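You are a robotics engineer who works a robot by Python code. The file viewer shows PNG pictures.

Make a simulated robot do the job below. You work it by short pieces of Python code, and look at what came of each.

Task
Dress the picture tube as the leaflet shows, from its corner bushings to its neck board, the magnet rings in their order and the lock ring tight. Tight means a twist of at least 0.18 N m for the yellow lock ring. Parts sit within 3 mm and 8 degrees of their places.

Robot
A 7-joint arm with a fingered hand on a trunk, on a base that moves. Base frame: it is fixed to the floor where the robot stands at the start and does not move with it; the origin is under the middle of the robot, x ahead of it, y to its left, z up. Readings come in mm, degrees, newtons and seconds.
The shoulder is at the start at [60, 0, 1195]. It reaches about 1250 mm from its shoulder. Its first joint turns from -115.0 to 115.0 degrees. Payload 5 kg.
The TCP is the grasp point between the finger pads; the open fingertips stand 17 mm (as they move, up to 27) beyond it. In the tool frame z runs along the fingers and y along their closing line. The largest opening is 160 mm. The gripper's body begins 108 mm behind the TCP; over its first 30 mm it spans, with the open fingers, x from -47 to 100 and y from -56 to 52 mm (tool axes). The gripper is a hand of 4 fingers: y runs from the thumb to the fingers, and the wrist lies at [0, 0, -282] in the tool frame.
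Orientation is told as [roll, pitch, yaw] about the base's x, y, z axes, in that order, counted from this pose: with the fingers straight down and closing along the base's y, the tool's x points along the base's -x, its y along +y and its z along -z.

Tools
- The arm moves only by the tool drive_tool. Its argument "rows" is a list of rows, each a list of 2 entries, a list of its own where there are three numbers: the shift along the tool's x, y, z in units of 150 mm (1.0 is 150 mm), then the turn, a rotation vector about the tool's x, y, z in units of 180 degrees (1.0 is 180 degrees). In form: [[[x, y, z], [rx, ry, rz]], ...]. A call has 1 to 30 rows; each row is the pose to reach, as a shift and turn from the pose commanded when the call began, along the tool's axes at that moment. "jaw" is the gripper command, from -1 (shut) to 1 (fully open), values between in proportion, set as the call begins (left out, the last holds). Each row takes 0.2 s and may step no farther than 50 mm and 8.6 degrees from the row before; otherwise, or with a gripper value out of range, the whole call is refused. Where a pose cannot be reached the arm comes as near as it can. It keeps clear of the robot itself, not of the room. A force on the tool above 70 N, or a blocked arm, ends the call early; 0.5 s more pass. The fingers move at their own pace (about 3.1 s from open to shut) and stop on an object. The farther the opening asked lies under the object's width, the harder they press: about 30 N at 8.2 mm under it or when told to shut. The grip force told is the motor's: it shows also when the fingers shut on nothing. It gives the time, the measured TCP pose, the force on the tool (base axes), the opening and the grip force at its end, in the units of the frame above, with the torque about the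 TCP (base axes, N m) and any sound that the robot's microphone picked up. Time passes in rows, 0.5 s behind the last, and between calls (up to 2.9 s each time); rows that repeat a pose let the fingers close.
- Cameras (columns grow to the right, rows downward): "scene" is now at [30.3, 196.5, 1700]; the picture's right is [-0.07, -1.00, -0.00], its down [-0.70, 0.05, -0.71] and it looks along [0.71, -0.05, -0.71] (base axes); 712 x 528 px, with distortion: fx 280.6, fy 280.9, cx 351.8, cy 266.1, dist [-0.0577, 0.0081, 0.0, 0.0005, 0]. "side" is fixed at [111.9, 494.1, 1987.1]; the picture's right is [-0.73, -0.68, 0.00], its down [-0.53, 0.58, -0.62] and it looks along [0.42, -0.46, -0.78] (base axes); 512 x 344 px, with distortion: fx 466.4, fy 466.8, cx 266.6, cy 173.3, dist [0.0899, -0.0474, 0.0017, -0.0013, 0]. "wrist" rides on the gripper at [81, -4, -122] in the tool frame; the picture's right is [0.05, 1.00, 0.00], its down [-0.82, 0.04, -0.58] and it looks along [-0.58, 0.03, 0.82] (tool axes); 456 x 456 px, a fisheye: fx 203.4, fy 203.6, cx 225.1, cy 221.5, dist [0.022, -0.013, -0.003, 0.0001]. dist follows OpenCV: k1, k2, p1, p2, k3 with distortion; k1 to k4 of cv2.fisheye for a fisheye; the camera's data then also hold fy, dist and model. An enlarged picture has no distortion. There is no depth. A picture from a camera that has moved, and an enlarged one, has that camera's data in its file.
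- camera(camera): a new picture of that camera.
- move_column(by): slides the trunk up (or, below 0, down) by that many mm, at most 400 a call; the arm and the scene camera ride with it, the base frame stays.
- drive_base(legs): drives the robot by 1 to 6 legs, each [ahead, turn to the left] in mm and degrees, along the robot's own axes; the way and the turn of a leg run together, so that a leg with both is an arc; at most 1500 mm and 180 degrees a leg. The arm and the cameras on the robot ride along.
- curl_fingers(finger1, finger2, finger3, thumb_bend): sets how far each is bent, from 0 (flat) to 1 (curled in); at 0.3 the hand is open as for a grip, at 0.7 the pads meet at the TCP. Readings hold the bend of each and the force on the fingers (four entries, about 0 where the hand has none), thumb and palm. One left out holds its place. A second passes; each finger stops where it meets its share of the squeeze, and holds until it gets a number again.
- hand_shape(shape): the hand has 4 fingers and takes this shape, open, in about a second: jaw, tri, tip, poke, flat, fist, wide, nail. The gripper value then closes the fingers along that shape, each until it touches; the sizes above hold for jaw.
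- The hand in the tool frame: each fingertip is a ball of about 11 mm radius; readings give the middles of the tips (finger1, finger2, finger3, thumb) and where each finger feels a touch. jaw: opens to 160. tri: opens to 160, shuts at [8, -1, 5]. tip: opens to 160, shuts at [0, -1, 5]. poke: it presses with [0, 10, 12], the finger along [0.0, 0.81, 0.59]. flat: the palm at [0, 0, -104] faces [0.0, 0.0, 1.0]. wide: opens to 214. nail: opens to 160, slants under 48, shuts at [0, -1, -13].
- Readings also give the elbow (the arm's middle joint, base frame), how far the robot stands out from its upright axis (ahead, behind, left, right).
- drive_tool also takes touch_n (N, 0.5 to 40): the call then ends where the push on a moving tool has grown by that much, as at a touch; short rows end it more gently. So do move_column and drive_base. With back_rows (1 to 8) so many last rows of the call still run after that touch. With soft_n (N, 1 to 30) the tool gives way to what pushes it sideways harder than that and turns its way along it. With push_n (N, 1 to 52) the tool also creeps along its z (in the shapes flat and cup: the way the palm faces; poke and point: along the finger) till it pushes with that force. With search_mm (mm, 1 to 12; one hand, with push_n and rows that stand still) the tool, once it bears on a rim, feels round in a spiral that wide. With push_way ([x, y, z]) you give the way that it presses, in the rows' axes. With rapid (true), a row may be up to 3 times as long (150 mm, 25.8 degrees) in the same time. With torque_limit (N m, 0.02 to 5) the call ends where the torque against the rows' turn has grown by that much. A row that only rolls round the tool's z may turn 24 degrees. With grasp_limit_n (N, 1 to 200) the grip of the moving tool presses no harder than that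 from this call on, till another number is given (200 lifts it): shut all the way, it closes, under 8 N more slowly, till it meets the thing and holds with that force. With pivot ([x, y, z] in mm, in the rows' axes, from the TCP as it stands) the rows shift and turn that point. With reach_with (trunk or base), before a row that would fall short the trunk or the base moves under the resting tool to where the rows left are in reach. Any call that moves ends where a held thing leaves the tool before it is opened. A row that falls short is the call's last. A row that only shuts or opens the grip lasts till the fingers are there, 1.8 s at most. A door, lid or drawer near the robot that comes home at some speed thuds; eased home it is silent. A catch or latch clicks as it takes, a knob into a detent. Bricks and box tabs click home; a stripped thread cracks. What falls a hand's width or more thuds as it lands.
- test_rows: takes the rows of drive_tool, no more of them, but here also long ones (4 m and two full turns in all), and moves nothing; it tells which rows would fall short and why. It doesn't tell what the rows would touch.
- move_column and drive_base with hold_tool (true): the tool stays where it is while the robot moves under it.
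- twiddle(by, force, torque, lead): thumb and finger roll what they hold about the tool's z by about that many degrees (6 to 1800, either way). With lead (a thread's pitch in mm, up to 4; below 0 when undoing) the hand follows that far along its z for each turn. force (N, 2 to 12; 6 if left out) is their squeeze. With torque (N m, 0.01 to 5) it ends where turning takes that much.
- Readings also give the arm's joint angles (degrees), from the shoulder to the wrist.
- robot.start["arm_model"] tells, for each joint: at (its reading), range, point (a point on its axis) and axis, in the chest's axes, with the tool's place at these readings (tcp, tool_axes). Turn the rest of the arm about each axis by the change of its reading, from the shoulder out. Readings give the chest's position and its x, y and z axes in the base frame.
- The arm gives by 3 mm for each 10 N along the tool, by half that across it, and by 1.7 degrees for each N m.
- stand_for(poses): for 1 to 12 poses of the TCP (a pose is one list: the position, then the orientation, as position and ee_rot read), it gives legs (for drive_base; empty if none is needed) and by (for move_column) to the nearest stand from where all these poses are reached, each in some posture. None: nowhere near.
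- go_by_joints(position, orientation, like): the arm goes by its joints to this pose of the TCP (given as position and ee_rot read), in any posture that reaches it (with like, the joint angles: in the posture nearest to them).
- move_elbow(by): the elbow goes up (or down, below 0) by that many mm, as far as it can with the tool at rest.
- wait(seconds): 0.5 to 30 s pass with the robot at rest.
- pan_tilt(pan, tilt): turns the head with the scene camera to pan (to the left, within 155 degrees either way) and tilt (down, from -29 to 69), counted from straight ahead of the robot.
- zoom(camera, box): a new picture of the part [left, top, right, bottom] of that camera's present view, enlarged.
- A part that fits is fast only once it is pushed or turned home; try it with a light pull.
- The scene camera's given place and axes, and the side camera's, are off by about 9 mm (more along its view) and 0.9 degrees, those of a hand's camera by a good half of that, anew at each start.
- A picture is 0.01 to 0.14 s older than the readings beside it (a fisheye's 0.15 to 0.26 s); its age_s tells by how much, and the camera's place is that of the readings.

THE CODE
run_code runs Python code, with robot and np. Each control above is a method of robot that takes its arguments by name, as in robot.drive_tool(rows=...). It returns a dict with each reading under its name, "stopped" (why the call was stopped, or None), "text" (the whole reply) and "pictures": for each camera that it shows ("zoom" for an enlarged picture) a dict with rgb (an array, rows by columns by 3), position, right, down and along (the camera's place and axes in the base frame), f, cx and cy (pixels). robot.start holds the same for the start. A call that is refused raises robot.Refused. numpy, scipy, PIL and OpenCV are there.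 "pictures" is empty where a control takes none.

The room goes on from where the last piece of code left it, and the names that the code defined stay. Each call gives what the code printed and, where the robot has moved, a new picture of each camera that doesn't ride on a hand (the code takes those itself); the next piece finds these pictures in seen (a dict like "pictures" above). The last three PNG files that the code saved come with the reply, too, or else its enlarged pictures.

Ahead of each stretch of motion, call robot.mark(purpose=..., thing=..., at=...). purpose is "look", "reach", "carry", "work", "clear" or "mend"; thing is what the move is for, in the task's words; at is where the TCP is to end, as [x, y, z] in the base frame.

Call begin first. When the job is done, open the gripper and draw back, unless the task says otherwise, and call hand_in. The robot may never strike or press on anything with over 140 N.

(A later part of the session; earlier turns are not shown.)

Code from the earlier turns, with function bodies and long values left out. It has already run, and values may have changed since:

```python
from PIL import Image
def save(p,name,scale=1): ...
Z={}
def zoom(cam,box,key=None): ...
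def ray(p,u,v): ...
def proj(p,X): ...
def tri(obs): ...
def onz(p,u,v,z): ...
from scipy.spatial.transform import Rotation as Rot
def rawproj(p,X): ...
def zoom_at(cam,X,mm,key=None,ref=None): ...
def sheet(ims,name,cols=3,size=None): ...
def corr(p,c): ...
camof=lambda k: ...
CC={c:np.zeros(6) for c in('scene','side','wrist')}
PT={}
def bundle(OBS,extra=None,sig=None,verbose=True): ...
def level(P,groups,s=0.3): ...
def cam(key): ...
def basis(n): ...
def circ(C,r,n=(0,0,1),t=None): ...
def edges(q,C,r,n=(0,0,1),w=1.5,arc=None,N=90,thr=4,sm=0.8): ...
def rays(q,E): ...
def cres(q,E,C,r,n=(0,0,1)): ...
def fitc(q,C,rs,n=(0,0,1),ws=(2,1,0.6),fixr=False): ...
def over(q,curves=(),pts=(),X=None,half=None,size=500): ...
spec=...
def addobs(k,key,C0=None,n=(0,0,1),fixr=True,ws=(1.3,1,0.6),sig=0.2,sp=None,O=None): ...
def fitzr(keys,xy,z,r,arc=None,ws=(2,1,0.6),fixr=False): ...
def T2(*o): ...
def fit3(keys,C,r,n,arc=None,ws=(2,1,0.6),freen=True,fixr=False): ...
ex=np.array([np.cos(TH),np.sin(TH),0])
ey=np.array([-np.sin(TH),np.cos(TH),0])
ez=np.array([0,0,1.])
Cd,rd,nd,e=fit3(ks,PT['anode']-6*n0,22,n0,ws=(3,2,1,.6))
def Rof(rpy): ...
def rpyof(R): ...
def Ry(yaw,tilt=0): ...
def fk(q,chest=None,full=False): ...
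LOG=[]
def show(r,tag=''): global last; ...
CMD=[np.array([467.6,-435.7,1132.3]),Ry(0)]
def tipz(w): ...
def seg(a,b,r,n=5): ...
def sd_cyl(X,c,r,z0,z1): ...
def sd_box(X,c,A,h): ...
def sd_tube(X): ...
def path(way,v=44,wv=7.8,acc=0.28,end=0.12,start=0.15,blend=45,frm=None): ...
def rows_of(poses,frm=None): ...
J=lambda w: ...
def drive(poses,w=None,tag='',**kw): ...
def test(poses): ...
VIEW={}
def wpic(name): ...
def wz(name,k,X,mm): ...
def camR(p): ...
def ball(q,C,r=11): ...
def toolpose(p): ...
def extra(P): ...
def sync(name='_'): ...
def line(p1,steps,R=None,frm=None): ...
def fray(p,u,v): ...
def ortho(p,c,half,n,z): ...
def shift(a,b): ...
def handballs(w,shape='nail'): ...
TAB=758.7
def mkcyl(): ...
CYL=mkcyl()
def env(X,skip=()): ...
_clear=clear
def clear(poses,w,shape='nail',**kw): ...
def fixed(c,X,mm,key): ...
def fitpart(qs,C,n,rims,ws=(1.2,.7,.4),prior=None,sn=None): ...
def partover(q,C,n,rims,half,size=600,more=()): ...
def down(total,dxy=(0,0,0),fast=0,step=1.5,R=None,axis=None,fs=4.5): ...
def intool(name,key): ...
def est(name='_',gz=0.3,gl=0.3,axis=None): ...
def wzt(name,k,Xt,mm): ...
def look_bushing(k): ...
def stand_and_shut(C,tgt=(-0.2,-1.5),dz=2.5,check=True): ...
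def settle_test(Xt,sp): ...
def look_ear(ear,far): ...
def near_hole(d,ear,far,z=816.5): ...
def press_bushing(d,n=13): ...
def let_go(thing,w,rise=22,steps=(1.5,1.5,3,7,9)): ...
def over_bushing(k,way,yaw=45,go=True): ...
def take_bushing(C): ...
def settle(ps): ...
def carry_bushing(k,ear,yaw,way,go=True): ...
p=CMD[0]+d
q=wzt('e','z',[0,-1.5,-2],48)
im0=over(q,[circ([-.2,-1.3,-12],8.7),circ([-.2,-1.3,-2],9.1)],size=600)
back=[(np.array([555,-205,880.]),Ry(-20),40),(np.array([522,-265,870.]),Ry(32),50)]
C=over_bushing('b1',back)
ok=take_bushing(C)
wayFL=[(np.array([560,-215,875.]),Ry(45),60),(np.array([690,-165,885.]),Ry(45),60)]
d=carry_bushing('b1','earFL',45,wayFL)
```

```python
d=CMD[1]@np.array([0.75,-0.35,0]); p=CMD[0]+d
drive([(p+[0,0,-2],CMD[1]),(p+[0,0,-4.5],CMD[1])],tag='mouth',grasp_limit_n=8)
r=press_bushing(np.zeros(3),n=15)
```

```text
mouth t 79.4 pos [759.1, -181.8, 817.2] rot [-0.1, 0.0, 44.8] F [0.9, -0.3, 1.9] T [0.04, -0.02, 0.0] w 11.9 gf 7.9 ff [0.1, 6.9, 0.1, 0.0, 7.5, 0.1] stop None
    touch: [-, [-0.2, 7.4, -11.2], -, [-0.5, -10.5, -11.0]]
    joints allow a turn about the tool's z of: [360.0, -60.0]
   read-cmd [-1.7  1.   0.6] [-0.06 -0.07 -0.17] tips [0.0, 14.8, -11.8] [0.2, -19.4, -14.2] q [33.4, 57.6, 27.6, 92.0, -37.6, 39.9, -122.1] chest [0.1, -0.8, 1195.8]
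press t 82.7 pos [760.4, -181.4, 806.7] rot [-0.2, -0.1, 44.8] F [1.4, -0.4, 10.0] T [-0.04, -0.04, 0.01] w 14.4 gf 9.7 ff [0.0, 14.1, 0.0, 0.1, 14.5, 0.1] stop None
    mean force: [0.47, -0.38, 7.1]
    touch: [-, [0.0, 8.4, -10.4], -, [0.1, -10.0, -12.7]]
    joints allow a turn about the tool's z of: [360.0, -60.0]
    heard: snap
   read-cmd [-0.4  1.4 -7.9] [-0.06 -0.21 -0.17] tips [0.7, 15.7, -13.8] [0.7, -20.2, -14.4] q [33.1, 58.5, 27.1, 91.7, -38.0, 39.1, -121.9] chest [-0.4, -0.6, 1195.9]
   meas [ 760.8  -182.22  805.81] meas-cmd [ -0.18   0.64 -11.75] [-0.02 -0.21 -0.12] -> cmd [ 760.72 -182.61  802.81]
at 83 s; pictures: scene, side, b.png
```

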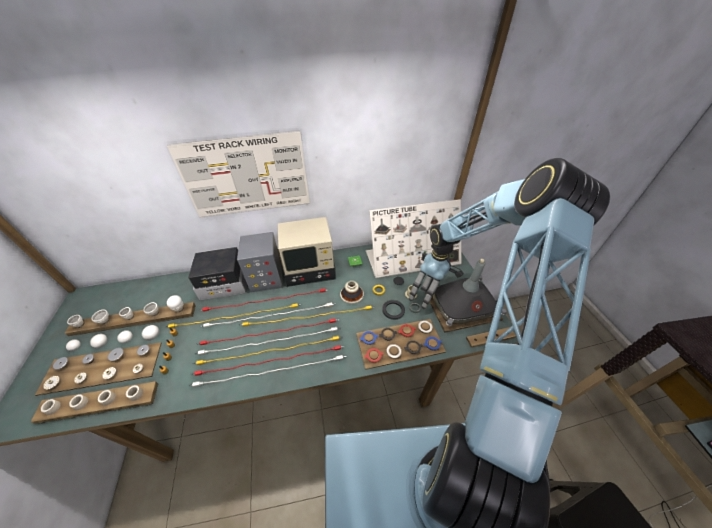

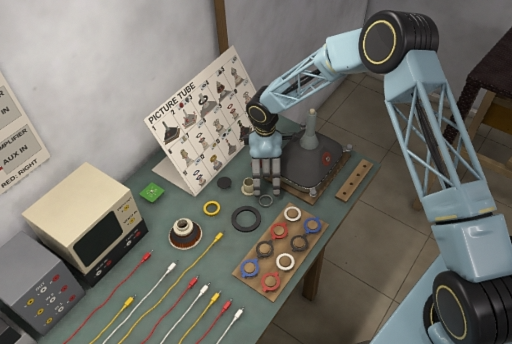

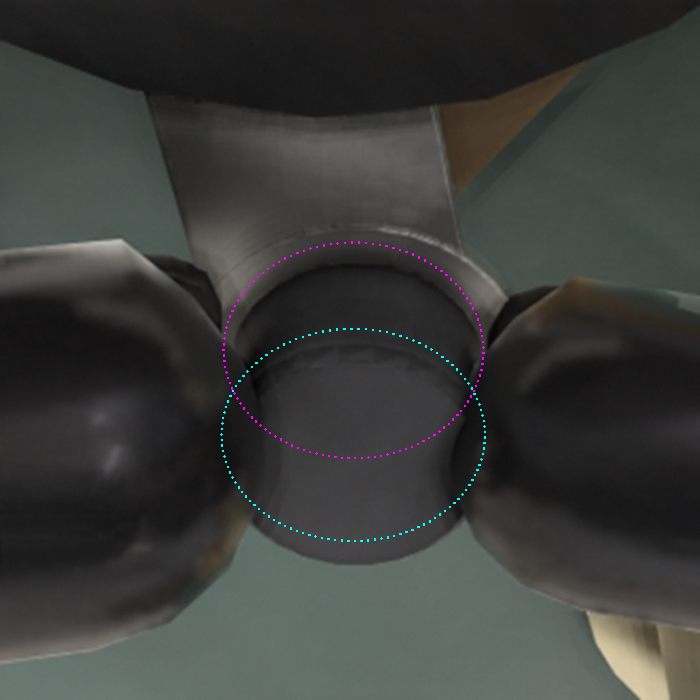

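```python
CYL['seat_earFL']=(PT['earFL'],9,810,821)
for y in range(-200,70,10):
    print(y,clear((np.array([*PT['redcap'][:2],768.3])-Ry(y)@[-.3,-1.5,0],Ry(y)),28,skip=['redcap','table'],n=2))
ND=nd.copy(); al=np.arccos(ND[2]); ND=-ex*np.sin(al)+ez*np.cos(al)
def Ranode(roll):
    z=-ND; y=ey; x=np.cross(y,z); return np.stack([x,y,z],1)@Rot.from_euler('z',roll,degrees=True).as_matrix()
for roll in(-40,-20,0,10,20,30,40,50,60):
    R=Ranode(roll); p=PT['disc']+ND*9.6
    print(roll,(R@[0,1,0]).round(2),clear((p,R),28,n=4))
```

```text
-200 [(-36.8, 'idle', 'tube', 0), (-5.0, 'idle', 'tubeboard', 0)]
-190 [(-19.3, 'idle', 'tube', 0), (-5.0, 'idle', 'tubeboard', 0)]
-180 [(-5.0, 'idle', 'tubeboard', 0), (0.3, 'idle', 'tube', 0)]
-170 [(10.3, 'idle', 'tubeboard', 0), (19.9, 'idle', 'tube', 0)]
-160 [(16.0, 'idle', 'leaflet', 0), (18.9, 'fingers', 'sleeve', 0)]
-150 [(-0.2, 'idle', 'leaflet', 0), (15.7, 'fingers', 'earFL', 0)]
-140 [(-13.6, 'idle', 'leaflet', 0), (6.1, 'fingers', 'earFL', 0)]
-130 [(-13.0, 'idle', 'leaflet', 0), (-3.6, 'fingers', 'earFL', 0)]
-120 [(-11.9, 'fingers', 'seat_earFL', 0), (-11.0, 'fingers', 'earFL', 0)]
-110 [(-17.0, 'fingers', 'seat_earFL', 0), (-11.0, 'fingers', 'earFL', 0)]
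-100 [(-12.5, 'idle', 'leaflet', 0), (-11.9, 'fingers', 'seat_earFL', 0)]
-90 [(-12.3, 'fingers', 'tube', 0), (-11.2, 'idle', 'leaflet', 0)]
-80 [(-17.3, 'fingers', 'tube', 0), (-9.4, 'idle', 'leaflet', 0)]
-70 [(-17.3, 'fingers', 'tube', 0), (-12.0, 'idle', 'leaflet', 0)]
-60 [(-15.2, 'fingers', 'tube', 0), (-11.8, 'idle', 'leaflet', 0)]
-50 [(-11.9, 'fingers', 'tube', 0), (-10.9, 'idle', 'leaflet', 0)]
-40 [(-10.7, 'idle', 'leaflet', 0), (-5.2, 'fingers', 'tube', 0)]
-30 [(-8.1, 'idle', 'leaflet', 0), (-7.7, 'idle', 'bcap', 0)]
-20 [(-7.7, 'idle', 'bcap', 0), (-7.7, 'idle', 'leaflet', 0)]
-10 [(-4.7, 'idle', 'bcap', 0), (7.5, 'idle', 'leaflet', 0)]
0 [(-7.7, 'idle', 'bcap', 0), (-4.4, 'idle', 'sleeve', 0)]
10 [(-20.2, 'idle', 'sleeve', 0), (-7.7, 'idle', 'bcap', 0)]
20 [(-18.7, 'idle', 'sleeve', 0), (-0.5, 'idle', 'bcap', 0)]
30 [(-0.4, 'idle', 'sleeve', 0), (2.8, 'idle', 'sleeveb', 0)]
40 [(-19.5, 'idle', 'sleeve', 0), (1.3, 'idle', 'sleeveb', 0)]
50 [(-19.5, 'idle', 'sleeve', 0), (-4.0, 'fingers', 'earFL', 0)]
60 [(-11.9, 'fingers', 'seat_earFL', 0), (-10.7, 'fingers', 'earFL', 0)]
-40 [-0.43  0.72 -0.55] [(-2.8, 'idle', 'earNL', 0), (-0.4, 'idle', 'seat_earNL', 0), (3.2, 'idle', 'table', 0), (5.3, 'idle', 'holder', 0)]
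-20 [-0.3   0.91 -0.29] [(7.2, 'idle', 'earNL', 0), (11.1, 'idle', 'seat_earNL', 0), (12.3, 'pinch', 'tube', 0), (15.1, 'fingers', 'tube', 0)]
0 [-0.13  0.99  0.  ] [(1.3, 'idle', 'seat_earNL', 0), (12.2, 'idle', 'earNL', 0), (12.3, 'pinch', 'tube', 0), (14.4, 'fingers', 'tube', 0)]
10 [-0.04  0.99  0.15] [(12.3, 'pinch', 'tube', 0), (14.2, 'fingers', 'tube', 0), (19.6, 'idle', 'seat_earNL', 0), (30.6, 'idle', 'earNL', 0)]
20 [0.05 0.95 0.29] [(12.4, 'pinch', 'tube', 0), (14.1, 'fingers', 'tube', 0), (38.7, 'idle', 'seat_earNL', 0), (42.8, 'idle', 'tube', 0)]
30 [0.14 0.89 0.43] [(12.1, 'pinch', 'tube', 0), (14.1, 'fingers', 'tube', 0), (43.4, 'pinch', 'cone', 0), (46.1, 'fingers', 'cone', 0)]
40 [0.22 0.8  0.55] [(12.1, 'pinch', 'tube', 0), (14.1, 'fingers', 'tube', 0), (40.9, 'pinch', 'cone', 0), (42.8, 'fingers', 'cone', 0)]
50 [0.3  0.69 0.66] [(12.1, 'pinch', 'tube', 0), (14.1, 'fingers', 'tube', 0), (34.2, 'idle', 'neck', 0), (38.6, 'pinch', 'cone', 0)]
60 [0.37 0.55 0.75] [(12.1, 'pinch', 'tube', 0), (13.9, 'fingers', 'tube', 0), (14.8, 'idle', 'neck', 0), (36.8, 'pinch', 'cone', 0)]
at 83 s; pictures: none, as the robot has not moved
```

```python
print(last['fingertips'])
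def Rl(yaw,lean=0,tilt=0): return Ry(yaw)@Rot.from_euler('xy',[-lean,tilt],degrees=True).as_matrix()
for lean in(4,5,6):
  for y in(-10,-7,-4):
    R=Rl(y,lean); p=np.array([*PT['redcap'][:2],781.3])-R@[-.3,-1.8,-13]
    print(lean,y,(R@[0,1,0]).round(2),p.round(1),clear((p,R),28,skip=['redcap'],n=4))
for roll in(10,20,30):
    R=Ranode(roll); p=PT['disc']+ND*9.6
    print(roll,rpyof(R).round(1),robot.test_rows(rows=rows_of([(np.array([720,-130,900.]),Ry(0)),(np.array([560,-230,930.]),Ranode(roll)),(p+ND*30,R),(p,R)]))['text'])
```

```text
[[29.8, 93.9, 5.1], [0.7, 15.7, -13.8], [-29.9, 95.5, 3.7], [0.7, -20.2, -14.4]]
4 -10 [0.17 0.98 0.07] [ 820.9 -201.5  768.5] [(2.0, 'idle', 'bcap', 0), (9.8, 'pinch', 'table', 0), (11.1, 'fingers', 'table', 0), (11.7, 'idle', 'leaflet', 0)]
4 -7 [0.12 0.99 0.07] [ 820.8 -201.5  768.5] [(2.8, 'idle', 'bcap', 0), (9.5, 'idle', 'sleeve', 0), (9.8, 'pinch', 'table', 0), (11.1, 'fingers', 'table', 0)]
4 -4 [0.07 1.   0.07] [ 820.6 -201.5  768.5] [(0.9, 'idle', 'bcap', 0), (4.8, 'idle', 'sleeve', 0), (9.8, 'pinch', 'table', 0), (11.1, 'fingers', 'table', 0)]
5 -10 [0.17 0.98 0.09] [ 821.  -201.3  768.5] [(4.0, 'idle', 'bcap', 0), (9.4, 'pinch', 'table', 0), (10.5, 'fingers', 'table', 0), (12.8, 'idle', 'leaflet', 0)]
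5 -7 [0.12 0.99 0.09] [ 820.8 -201.3  768.5] [(4.7, 'idle', 'bcap', 0), (9.4, 'pinch', 'table', 0), (10.2, 'idle', 'sleeve', 0), (10.5, 'fingers', 'table', 0)]
5 -4 [0.07 0.99 0.09] [ 820.6 -201.3  768.5] [(3.0, 'idle', 'bcap', 0), (5.8, 'idle', 'sleeve', 0), (9.4, 'pinch', 'table', 0), (10.5, 'fingers', 'table', 0)]
6 -10 [0.17 0.98 0.1 ] [ 821.  -201.   768.6] [(6.0, 'idle', 'bcap', 0), (9.0, 'pinch', 'table', 0), (9.9, 'fingers', 'table', 0), (13.9, 'idle', 'leaflet', 0)]
6 -7 [0.12 0.99 0.1 ] [ 820.8 -201.   768.6] [(6.7, 'idle', 'bcap', 0), (9.0, 'pinch', 'table', 0), (9.9, 'fingers', 'table', 0), (10.9, 'idle', 'sleeve', 0)]
6 -4 [0.07 0.99 0.1 ] [ 820.7 -201.   768.6] [(5.1, 'idle', 'bcap', 0), (5.9, 'idle', 'sleeve', 0), (9.0, 'pinch', 'table', 0), (9.9, 'fingers', 'table', 0)]
10 [ 16.4 -57.9 -11.4] every row is in reach
fingertips at the last pose, as now bent (base frame): [[596.0, -219.0, 841.0], [599.0, -302.0, 864.0], [626.0, -225.0, 893.0], [599.0, -337.0, 860.0]]
20 [ 30.  -54.  -27.9] every row is in reach
fingertips at the last pose, as now bent (base frame): [[604.0, -217.0, 856.0], [601.0, -302.0, 866.0], [635.0, -233.0, 905.0], [597.0, -337.0, 857.0]]
30 [ 40.2 -48.2 -40.9] every row is in reach
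fingertips at the last pose, as now bent (base frame): [[613.0, -218.0, 871.0], [602.0, -303.0, 868.0], [643.0, -244.0, 916.0], [596.0, -335.0, 854.0]]
at 83 s; pictures: scene, side
```

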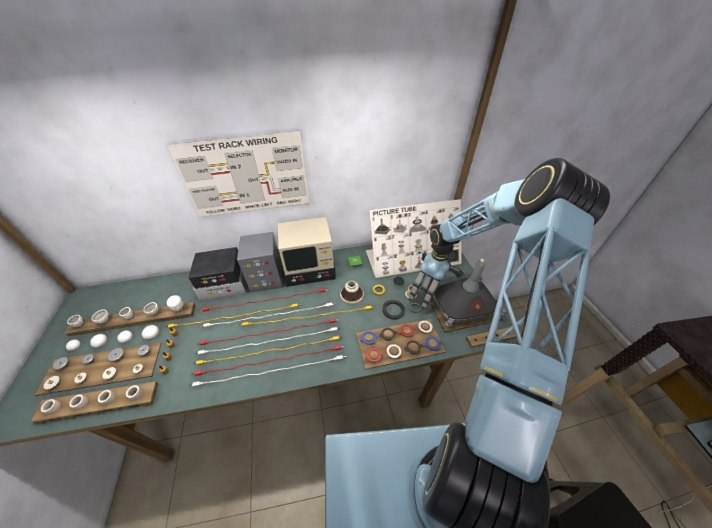

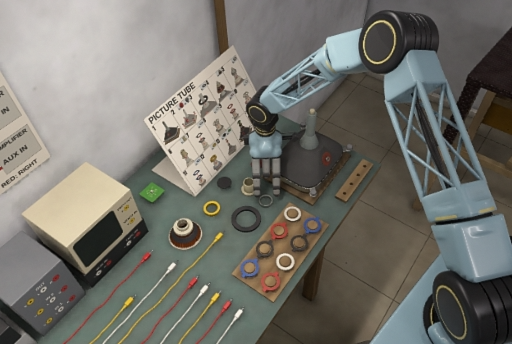

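```python
for tag,r in LOG: print(tag,r['time_s'],r['grip_force'],r['bend'],r['fingertips'][0],r['fingertips'][2])
```

```text
0.9 0.0 [0.06, 0.3, 0.06, 0.25] [29.9, 117.8, -8.6] [-29.9, 118.0, -8.7]
over b4 4.0 0.0 [0.04, 0.63, 0.04, 0.62] [30.5, 121.6, -11.3] [-30.0, 120.6, -12.3]
touch 7.8 0.1 [0.02, 0.63, 0.02, 0.64] [30.3, 124.0, -14.5] [-29.9, 123.3, -13.7]
grip 9.1 14.2 [0.02, 0.68, 0.02, 0.65] [29.6, 123.2, -13.0] [-30.2, 122.6, -13.7]
seat 10.2 11.1 [0.14, 0.71, 0.13, 0.67] [30.1, 111.2, -4.0] [-29.8, 109.7, -2.9]
lift 11.5 14.9 [0.26, 0.72, 0.17, 0.68] [29.3, 95.0, 3.3] [-29.5, 105.5, 1.3]
 12.4 0.0 [0.01, 0.33, 0.06, 0.31] [29.9, 124.8, -14.4] [-29.7, 118.1, -9.6]
narrow 15.5 0.1 [0.03, 0.68, 0.02, 0.53] [29.8, 122.5, -11.8] [-30.0, 124.1, -14.2]
down 17.6 0.0 [0.06, 0.68, 0.02, 0.53] [30.7, 118.4, -8.3] [-30.1, 122.8, -12.6]
stand 18.6 0.0 [0.02, 0.68, 0.02, 0.53] [30.4, 123.6, -15.0] [-30.1, 122.8, -12.6]
stand 20.0 0.0 [0.02, 0.68, 0.02, 0.53] [30.4, 123.6, -15.0] [-30.1, 122.8, -12.6]
shut 21.5 5.0 [0.1, 0.72, 0.12, 0.56] [30.7, 115.1, -6.9] [-29.7, 113.2, -5.4]
over ear 24.2 5.0 [0.22, 0.72, 0.19, 0.57] [30.1, 99.9, 1.8] [-30.9, 103.6, 0.2]
insert 26.4 5.3 [0.22, 0.72, 0.19, 0.57] [30.1, 99.9, 1.8] [-30.9, 103.6, 0.2]
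press 28.3 7.8 [0.27, 0.73, 0.27, 0.57] [29.8, 95.0, 4.5] [-29.7, 95.4, 5.0]
press 30.3 9.7 [0.27, 0.73, 0.27, 0.57] [29.8, 95.0, 4.5] [-29.7, 95.4, 5.0]
let go 33.7 0.1 [0.02, 0.68, 0.01, 0.53] [29.4, 123.1, -14.8] [-30.1, 125.1, -14.6]
over b3 35.5 0.1 [0.02, 0.68, 0.01, 0.53] [29.4, 123.1, -14.8] [-30.1, 125.1, -14.6]
stand 36.6 0.1 [0.02, 0.68, 0.01, 0.53] [29.4, 123.1, -14.8] [-30.1, 125.1, -14.6]
slide 37.7 0.0 [0.02, 0.68, 0.01, 0.53] [29.4, 123.1, -14.8] [-30.1, 125.1, -14.6]
shut 39.0 5.1 [0.08, 0.72, 0.07, 0.56] [30.1, 118.3, -9.6] [-29.9, 118.8, -10.5]
over earFR 43.6 5.3 [0.23, 0.73, 0.22, 0.56] [29.6, 99.8, 2.0] [-29.3, 100.2, 2.5]
mouth 44.5 5.6 [0.23, 0.73, 0.22, 0.56] [29.6, 99.8, 2.0] [-29.3, 100.2, 2.5]
press 47.5 9.7 [0.27, 0.73, 0.27, 0.57] [30.2, 94.0, 3.8] [-29.7, 95.0, 3.9]
upright 49.2 9.9 [0.27, 0.73, 0.27, 0.57] [30.2, 94.0, 3.8] [-29.7, 95.0, 3.9]
let go 50.7 0.0 [0.04, 0.68, 0.04, 0.53] [30.2, 121.2, -12.1] [-29.9, 121.9, -11.6]
over b2 55.0 0.0 [0.02, 0.68, 0.02, 0.53] [29.6, 124.9, -15.0] [-30.2, 123.8, -14.5]
stand 56.2 0.0 [0.02, 0.68, 0.02, 0.53] [29.6, 124.9, -15.0] [-30.2, 123.8, -14.5]
shut 57.7 5.1 [0.12, 0.72, 0.12, 0.56] [30.6, 113.5, -5.5] [-30.2, 113.0, -5.7]
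over earNL 62.1 5.5 [0.22, 0.73, 0.23, 0.56] [30.1, 99.7, 1.5] [-29.4, 99.8, 2.5]
mouth 63.0 7.7 [0.26, 0.73, 0.26, 0.57] [29.4, 94.9, 3.4] [-30.0, 96.0, 4.6]
press 65.7 9.9 [0.27, 0.73, 0.27, 0.57] [30.0, 93.5, 3.8] [-30.1, 94.5, 4.0]
press 66.9 9.6 [0.27, 0.73, 0.27, 0.57] [30.0, 93.5, 3.8] [-30.1, 94.5, 4.0]
let go 68.3 0.0 [0.05, 0.68, 0.05, 0.53] [29.4, 121.3, -11.2] [-29.8, 121.7, -10.9]
over b1 72.2 0.1 [0.02, 0.68, 0.02, 0.53] [28.8, 121.5, -13.6] [-29.8, 124.2, -13.7]
stand 73.4 0.1 [0.02, 0.68, 0.02, 0.53] [28.8, 121.5, -13.6] [-29.8, 124.2, -13.7]
shut 74.7 4.4 [0.07, 0.72, 0.07, 0.56] [30.2, 118.0, -9.1] [-30.1, 119.2, -9.5]
over earFL 78.5 5.1 [0.23, 0.72, 0.22, 0.57] [30.6, 99.8, 2.2] [-30.4, 100.0, 2.3]
mouth 79.4 7.9 [0.26, 0.72, 0.26, 0.57] [30.1, 96.1, 4.5] [-30.0, 96.6, 4.2]
press 82.7 9.7 [0.27, 0.73, 0.27, 0.57] [29.8, 93.9, 5.1] [-29.9, 95.5, 3.7]
at 83 s; pictures: none, as the robot has not moved
```

```python
_hb=handballs
HOLD=[False]
def handballs(w,shape='nail'):
    B=_hb(w,shape)
    if HOLD[0] and shape!='jaw':
        B['idle']=np.array([b for s in(30,-30) for b in seg((s,94,5),(s,78,-45),12,5)+seg((s,78,-45),(s,42,-104),13,4)+seg((s,108,-1),(s,80,-48),12,4)],float)
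    return B
def clear(poses,w,shape='nail',hold=False,**kw):
    HOLD[0]=hold or kw.get('held') is not None; out=_clear(poses,w,shape,**kw); HOLD[0]=False; return out
Rpick=Rl(-7,5); ncap=Rpick.T@ez; print('cap axis in tool',ncap)
def Ranode(roll):
    z=-ND; y=ey; x=np.cross(y,z); return np.stack([x,y,z],1)@Rot.from_euler('z',roll,degrees=True).as_matrix()@Rot.from_euler('x',-5,degrees=True).as_matrix()
for roll in(-20,0,10,15,20,25,30,40,50):
    R=Ranode(roll); p=PT['disc']+ND*22.5-R@[-.3,-1.8,-13]
    print(roll,(R.T@ND).round(3),clear((p,R),16,hold=True,n=4))
```

```text
cap axis in tool [ 0.      0.0872 -0.9962]
-20 [-0.     0.087 -0.996] [(10.3, 'idle', 'earNL', 0), (10.6, 'pinch', 'tube', 0), (11.5, 'idle', 'tube', 0), (11.8, 'fingers', 'tube', 0)]
0 [-0.     0.087 -0.996] [(0.4, 'idle', 'seat_earNL', 0), (8.4, 'idle', 'tube', 0), (9.5, 'idle', 'earNL', 0), (10.5, 'pinch', 'tube', 0)]
10 [-0.     0.087 -0.996] [(10.6, 'pinch', 'tube', 0), (11.6, 'fingers', 'tube', 0), (13.3, 'idle', 'seat_earNL', 0), (16.2, 'idle', 'tube', 0)]
15 [ 0.     0.087 -0.996] [(10.5, 'pinch', 'tube', 0), (11.6, 'fingers', 'tube', 0), (19.9, 'idle', 'tube', 0), (21.1, 'idle', 'seat_earNL', 0)]
20 [-0.     0.087 -0.996] [(10.5, 'pinch', 'tube', 0), (11.6, 'fingers', 'tube', 0), (23.5, 'idle', 'tube', 0), (29.3, 'idle', 'seat_earNL', 0)]
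25 [-0.     0.087 -0.996] [(10.6, 'pinch', 'tube', 0), (11.5, 'fingers', 'tube', 0), (26.9, 'idle', 'tube', 0), (37.7, 'idle', 'seat_earNL', 0)]
30 [ 0.     0.087 -0.996] [(10.5, 'pinch', 'tube', 0), (11.6, 'fingers', 'tube', 0), (30.0, 'idle', 'tube', 0), (45.4, 'pinch', 'cone', 0)]
40 [ 0.     0.087 -0.996] [(10.4, 'pinch', 'tube', 0), (11.4, 'fingers', 'tube', 0), (34.9, 'idle', 'tube', 0), (35.4, 'idle', 'cone2', 0)]
50 [ 0.     0.087 -0.996] [(10.5, 'pinch', 'tube', 0), (11.6, 'fingers', 'tube', 0), (24.1, 'idle', 'neck', 0), (27.8, 'idle', 'cone2', 0)]
at 83 s; pictures: none, as the robot has not moved
```

```python
pk=np.array([*PT['redcap'][:2],781.0])-Rpick@[-.3,-1.8,-13]
frm=(CMD[0]+[0,0,22],CMD[1])
ps=settle(path([(frm[0]+[5,0,28],Ry(38),15),(pk+[0,0,75],Rpick,25),(pk+[0,0,7],Rpick)],end=0.06,acc=0.25,start=0.25,frm=frm)); c=clear(ps,28,n=5); print(len(ps),c)
assert c[0][0]>2
let_go('corner bushing',28)
robot.mark(purpose='reach',thing='red anode cap',at=pk.round().tolist())
drive(ps,tag='over cap')
pt,Rt=est('c'); q=wzt('c','z',[0,-1.5,0],70); X=Rt.T@(PT['redcap']-pt); dn=Rt.T@ez
C,rr,e,_=fitc(q,X,[(8.7,0,(180,80))],dn,ws=(2,1,.5)); print('knob',C,rr,e,'expected',X)
C2,rr2,e,_=fitc(q,X-dn*22.5,[(21.9,0,(0,55))],dn,ws=(2,1,.5),fixr=True); print('rim',C2+dn*22.5,e)
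over(q,[circ(C,rr[0],dn),circ(C2,21.9,dn)],size=800).save('a.png'); save(VIEW['c']['raw'],'b.png',2)
```

```text
14 [(4.7, 'pinch', 'redcap', 13), (8.5, 'pinch', 'redcapb', 13), (10.9, 'idle', 'bcap', 13), (12.4, 'idle', 'sleeve', 13), (13.8, 'fingers', 'redcapb', 13)]
let go t 84.2 pos [760.8, -181.2, 824.5] rot [0.0, 0.1, 45.0] F [-1.6, -0.4, -0.9] T [0.03, -0.02, 0.03] w 28.4 gf 0.0 ff [0.0, 0.0, 0.0, 0.1, 0.0, 0.0] stop None
    joints allow a turn about the tool's z of: [360.0, -60.0]
   read-cmd [ 0.1  1.4 -0.3] [-0.06  0.07  0.03] tips [0.4, 24.2, -12.0] [0.6, -26.4, -15.0] q [33.7, 57.0, 27.9, 92.2, -37.3, 40.3, -122.4] chest [0.2, -0.8, 1195.8]
over cap t 87.2 pos [820.7, -200.1, 775.5] rot [5.0, -0.2, -6.9] F [0.7, 0.3, -1.3] T [0.03, 0.03, 0.01] w 28.3 gf 0.1 ff [0.0, 0.0, 0.0, 0.1, 0.0, 0.1] stop None
    joints allow a turn about the tool's z of: [310.0, -110.0]
   read-cmd [-0.1  1.2  0.3] [-0.02 -0.2   0.1 ] tips [0.4, 24.2, -12.0] [-0.2, -26.8, -13.5] q [28.8, 64.8, 20.2, 77.8, -20.3, 41.6, -87.2] chest [0.1, -0.7, 1195.8]
   meas [ 820.94 -200.75  773.86] meas-cmd [ 0.14  0.51 -1.34] [-0.02 -0.19  0.11] -> cmd [ 820.84 -201.1   774.8 ]
knob [ 1.4719 -2.4846 -8.2072] [np.float64(9.743117421989167)] 0.09285564882224215 expected [-0.2683 -2.5585 -8.2084]
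rim [-1.0803 -3.1615 -8.2588] 0.18095030158394573
at 87 s; pictures: scene, side, a.png, b.png
```

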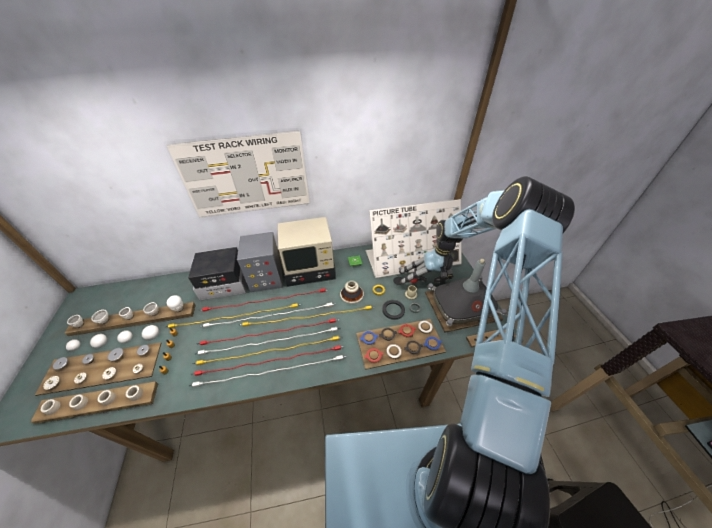

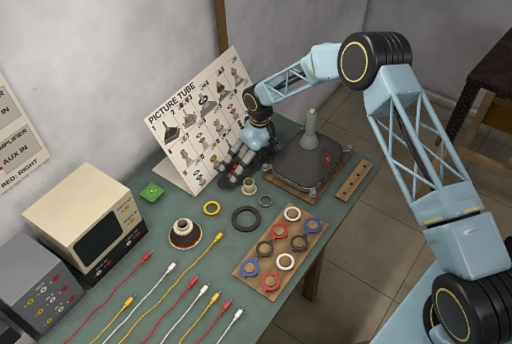

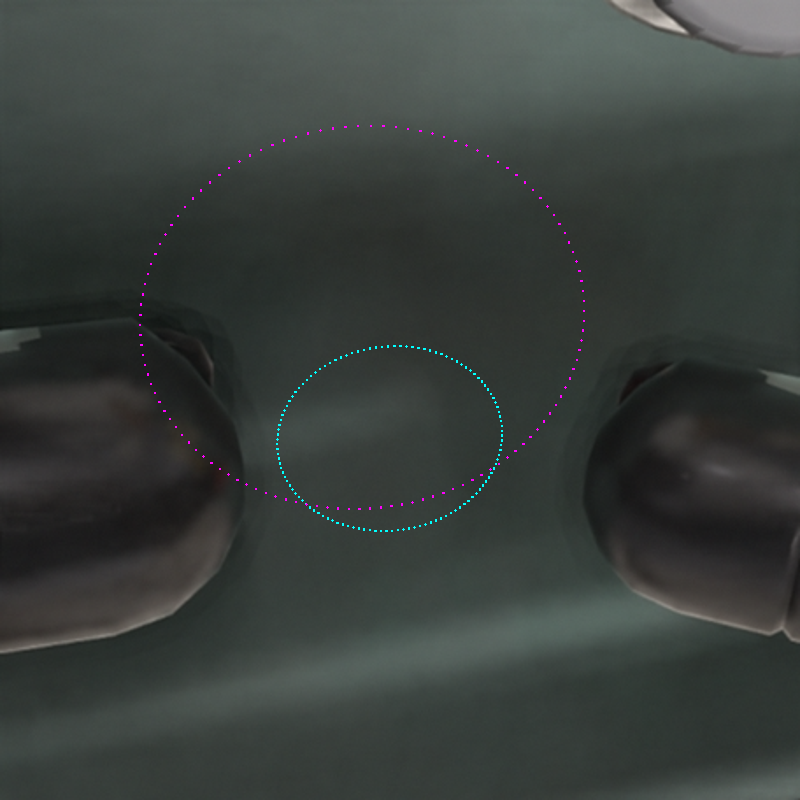

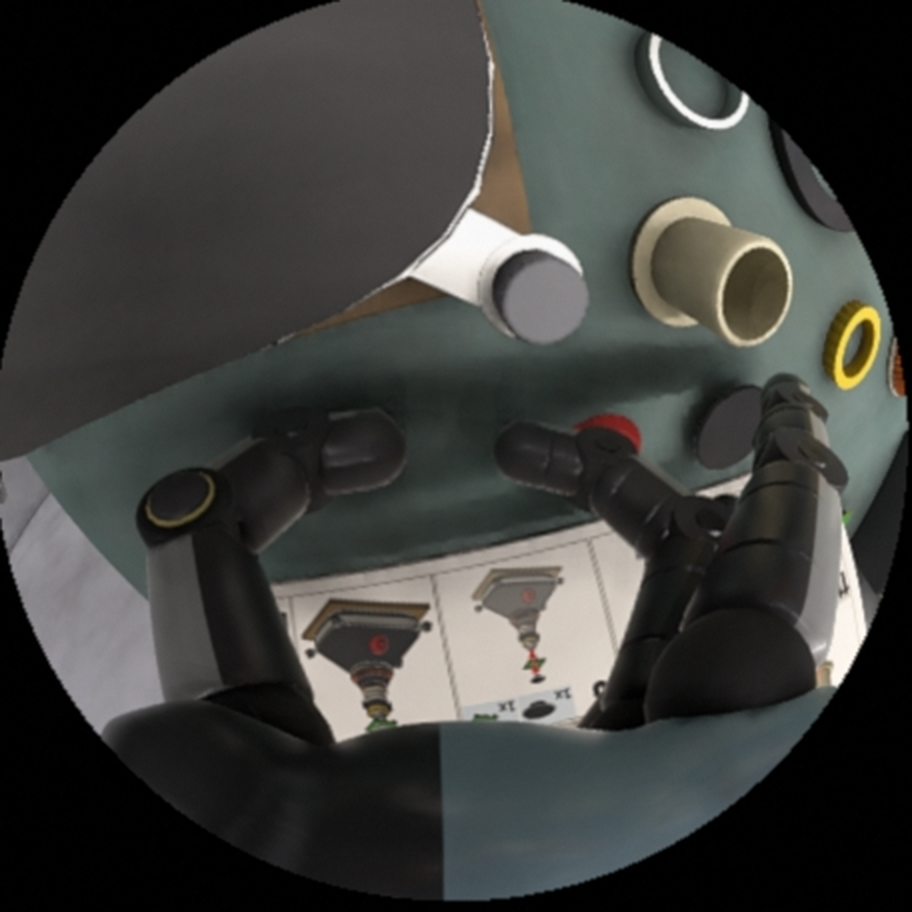

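```python
import glob,os
fs=sorted(glob.glob('*.png')); print(len(fs),[f for f in fs if 'zoom' not in f][-24:])
save(VIEW['e']['raw'],'a.png',2)
a=fixed('side',[835,-160,770],170,'d10'); b=fixed('scene',[835,-160,770],170,'s10'); wz('c','cap',[838,-135,770],110)
sheet([a,b,Z['wc_cap']],'b.png',2,750)
```

```text
3 ['a.png', 'b.png', 'c.png']
at 87 s; pictures: a.png, b.png
```

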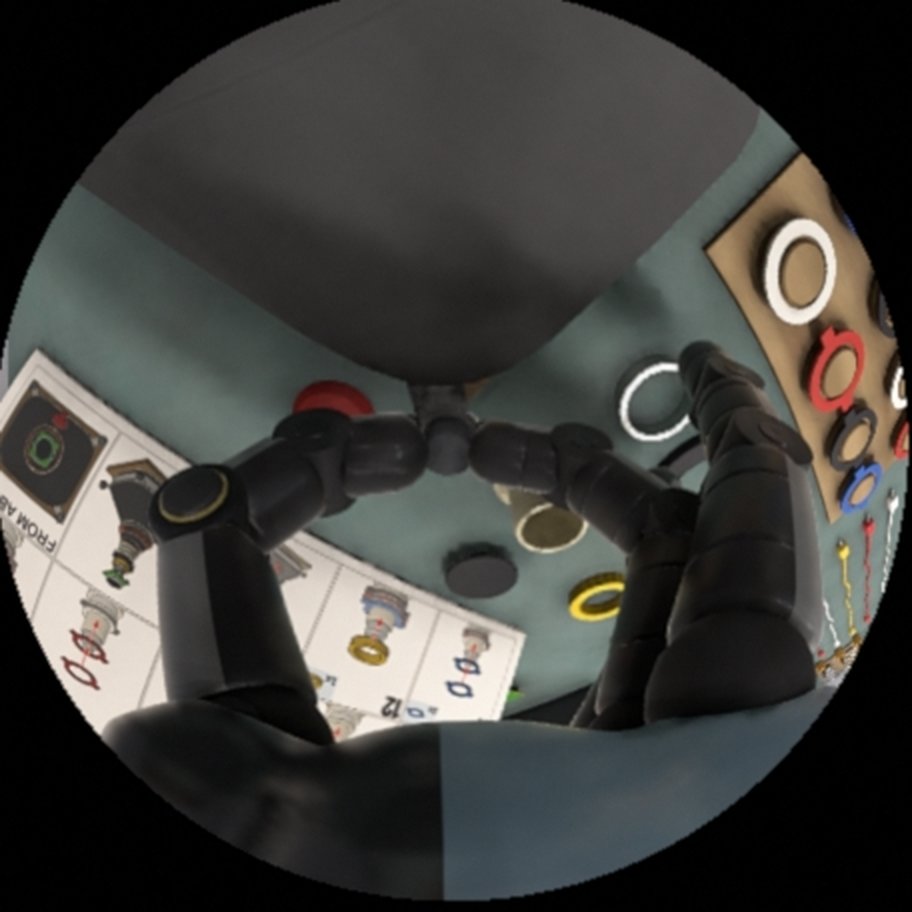

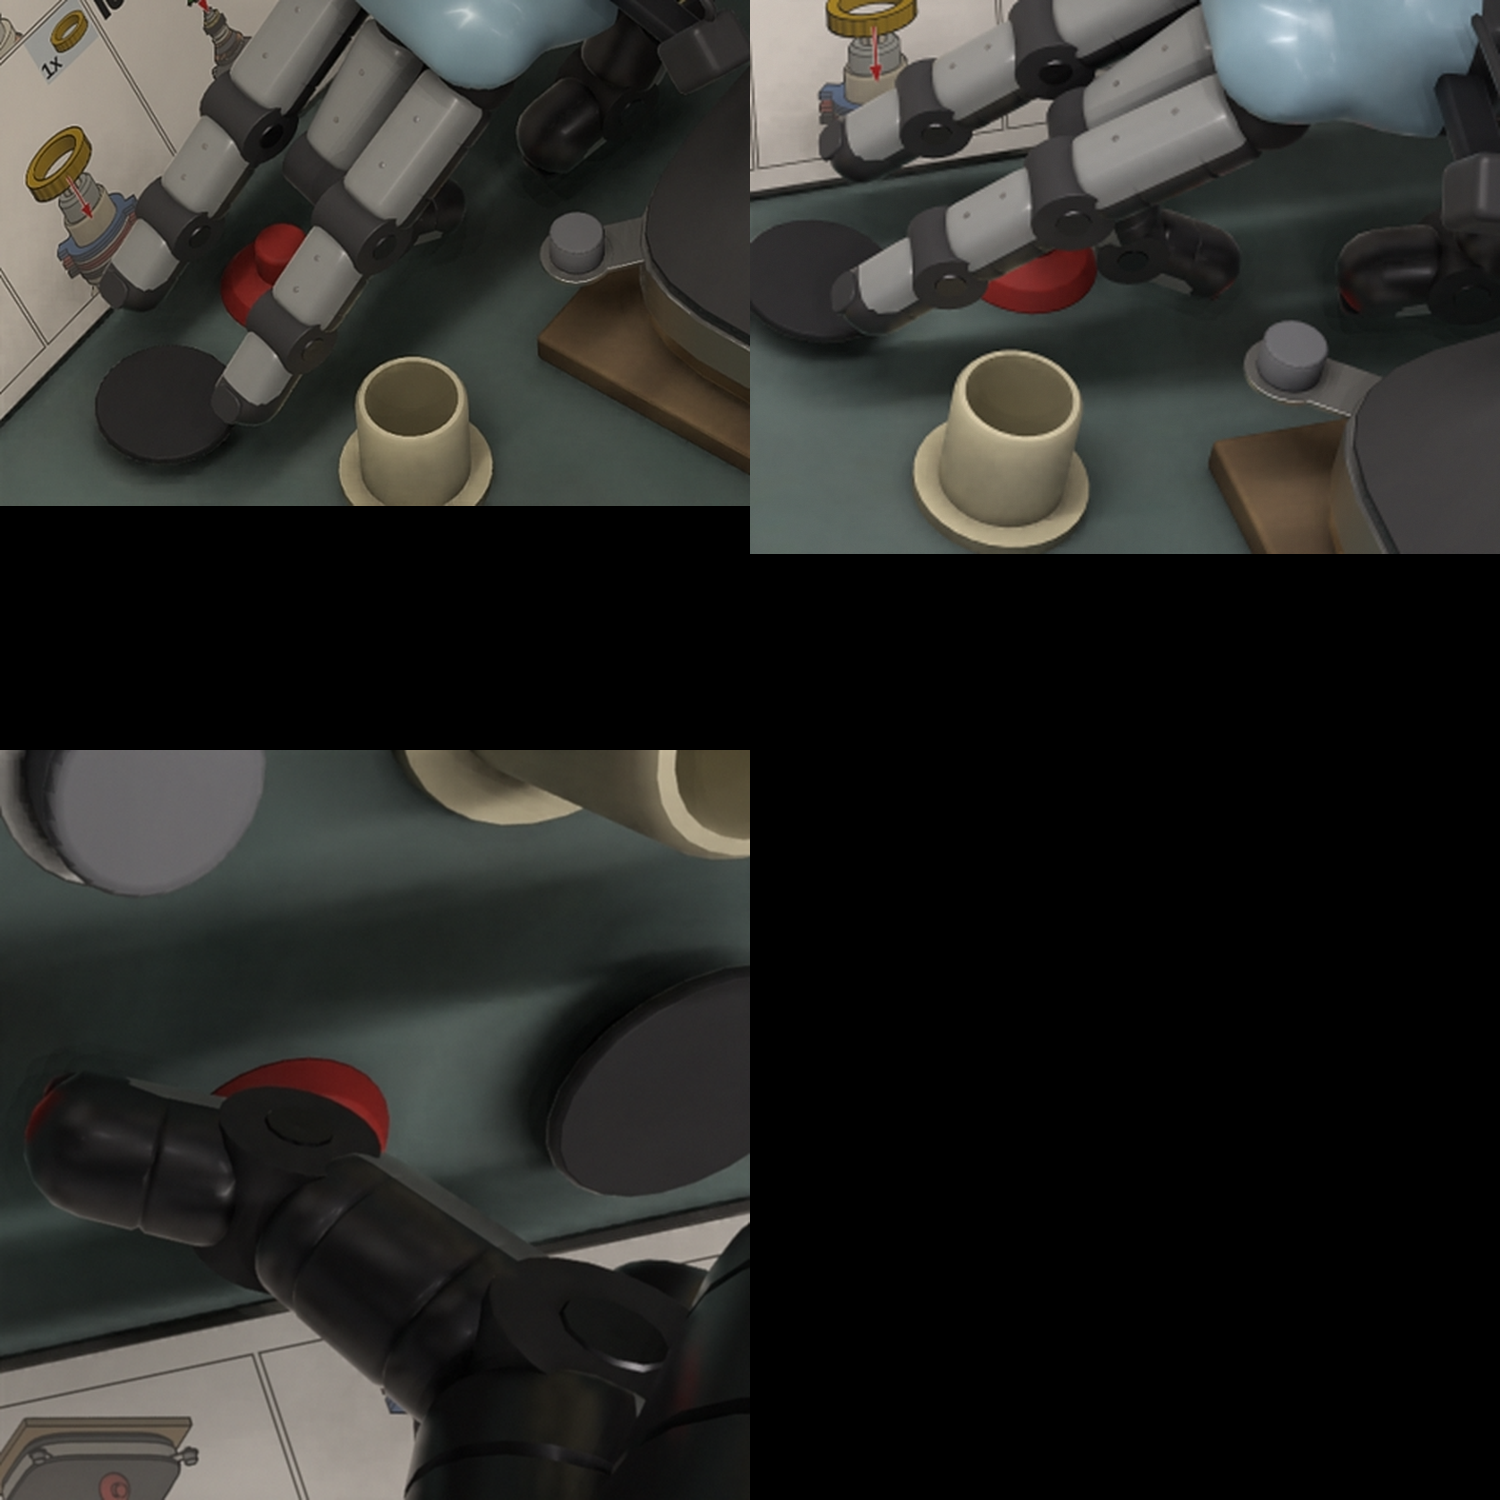

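```python
q=cam('d10'); X=onz(q,281*512/750,243*512/750,782.3); print(X)
a=fixed('side',X,80,'d11'); q=cam('d11'); Ck2,rr,e,_=fitc(q,X,[(8.7,0,(180,60))],ws=(2,1,.5),fixr=True); print(Ck2,e)
Cr2,rr,e,_=fitc(cam('s10'),Ck2-[0,0,22.5],[(21.9,0,(0,50))],ws=(2,1,.5),fixr=True); print(Cr2,e)
ims=[over(q,[circ(Ck2,8.7),circ(Ck2-[0,0,22.5],21.9)],[],Ck2-[0,0,10],35,500),over(cam('s10'),[circ(Cr2,21.9)],[],Cr2,35,500)]
pe=corr(VIEW['e']['raw'],CC['wrist']); im=pe['rgb'].copy()
for u,v in rawproj(pe,circ(PT['redcap']-[0,0,22.5],21.9)): im[int(round(v)),int(round(u))]=(0,255,255)
ims.append(Image.fromarray(im).crop((120,160,220,260)).resize((500,500),Image.BICUBIC))
for k in ['bcap','sleeve','clamp','rubber','yellow','yoke']:
    fixed('side',PT[k],130 if k=='rubber' else 90,'d12_'+k); qq=cam('d12_'+k); C,r_,e,_=fitc(qq,PT[k],spec[k],ws=(1,.6),fixr=True); print(k,(C-PT[k]).round(1),round(e,2))
sheet(ims,'a.png',3)
old=PT['redcap'].copy(); PT['redcap']=np.array([*((Ck2+Cr2)/2)[:2],782.3])
CYL['redcap']=(PT['redcap'],9,TAB,782.7); CYL['redcapb']=(PT['redcap'],20,TAB,767)
for lean in(0,5):
  for y in range(-190,80,10):
    R=Rl(y,lean); p=np.array([*PT['redcap'][:2],781.0])-R@[-.3,-1.8,-13]
    c=clear((p,R),28,skip=['redcap','table'],n=2)
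    if c[0][0]>0: print(lean,y,c)
```

```text
[ 853.6578 -135.487   782.3   ]
[ 853.5108 -135.2107  782.3   ] 0.025918183709926854
[ 853.1059 -135.4309  759.8   ] 0.06381705377973705
bcap [ 0.3 -0.1  0. ] 0.1
sleeve [-0.   0.1  0. ] 0.05
clamp [ 0.1 -0.1  0. ] 0.09
rubber [-0. -0.  0.] 0.19
yellow [-0.2  0.1  0. ] 0.21
yoke [-0.1 -0.1  0. ] 0.12
0 -190 [(3.5, 'fingers', 'bcap', 0), (6.2, 'cam', 'leaflet', 0)]
0 -180 [(3.0, 'fingers', 'bcap', 0), (5.0, 'cam', 'leaflet', 0)]
0 10 [(4.2, 'fingers', 'bcap', 0), (6.5, 'idle', 'leaflet', 0)]
0 20 [(4.8, 'fingers', 'bcap', 0), (9.8, 'pinch', 'bcap', 0)]
0 30 [(6.5, 'fingers', 'bcap', 0), (9.0, 'idle', 'yellow', 0)]
5 10 [(7.0, 'fingers', 'bcap', 0), (10.4, 'pinch', 'bcap', 0)]
5 20 [(7.5, 'fingers', 'bcap', 0), (10.9, 'pinch', 'bcap', 0)]
5 30 [(9.2, 'fingers', 'bcap', 0), (12.4, 'pinch', 'bcap', 0)]
5 40 [(2.7, 'idle', 'sleeve', 0), (6.4, 'fingers', 'leaflet', 0)]
at 87 s; pictures: a.png
```

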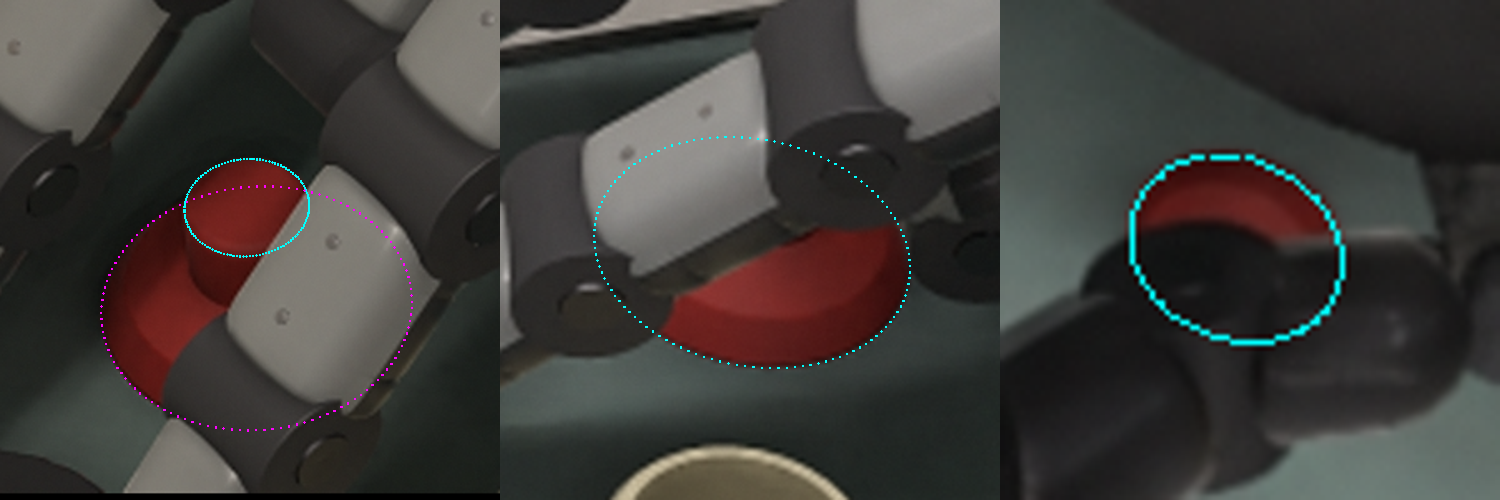

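```python
Rpick=Rl(25,5); pk=np.array([*PT['redcap'][:2],781.0])-Rpick@[-.3,-1.8,-13]
ps=settle(path([(CMD[0]+[0,0,36],Rl(-4,5),18),(pk+[0,0,46],Rpick,18),(pk+[0,0,7],Rpick)],end=0.06,acc=0.2,start=0.15)); c=clear(ps,28,n=6); print(len(ps),c)
assert c[0][0]>2.5
robot.mark(purpose='mend',thing='red anode cap',at=pk.round().tolist())
drive(ps,tag='over cap')
pt,Rt=est('c'); q=wzt('c','z',[0,-1.5,0],70); X=Rt.T@(PT['redcap']-pt); dn=Rt.T@ez
C,rr,e,_=fitc(q,X,[(8.7,0,(180,80))],dn,ws=(2,1,.5)); print('knob',C,rr,e,'expected',X)
C2,rr2,e,_=fitc(q,X-dn*22.5,[(21.9,0,(0,55))],dn,ws=(2,1,.5),fixr=True); print('rim',C2+dn*22.5,e)
over(q,[circ(C,rr[0],dn),circ(C2,21.9,dn)],size=800).save('a.png'); save(VIEW['c']['raw'],'b.png',2)
```

```text
13 [(4.7, 'pinch', 'redcap', 12), (8.5, 'pinch', 'redcapb', 12), (13.3, 'idle', 'sleeve', 0), (13.8, 'fingers', 'redcapb', 12), (14.1, 'fingers', 'bcap', 12), (14.1, 'fingers', 'redcap', 12)]
over cap t 89.9 pos [851.3, -132.8, 776.4] rot [5.0, 0.1, 24.7] F [-0.2, -0.1, -0.5] T [0.0, 0.02, -0.02] w 28.3 gf 0.0 ff [0.0, 0.1, 0.0, 0.1, 0.0, 0.1] stop None
    joints allow a turn about the tool's z of: [330.0, -80.0]
   read-cmd [-0.5 -0.   1.2] [-0.04  0.09 -0.3 ] tips [0.4, 24.2, -12.0] [-0.2, -26.8, -13.5] q [25.7, 68.4, 26.5, 72.0, -28.0, 48.8, -109.4] chest [0.1, -0.7, 1195.8]
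   meas [ 851.58 -132.43  774.91] meas-cmd [-0.22  0.37 -0.3 ] [-0.02  0.11 -0.29] -> cmd [ 851.73 -132.68  775.12]
knob [-0.5286 -2.4894 -7.5371] [np.float64(8.704215187859337)] 0.01905106733276831 expected [-0.3302 -2.5488 -7.542 ]
rim [-0.3337 -2.4327 -7.5317] 0.023400309238270706
at 90 s; pictures: scene, side, a.png, b.png
```

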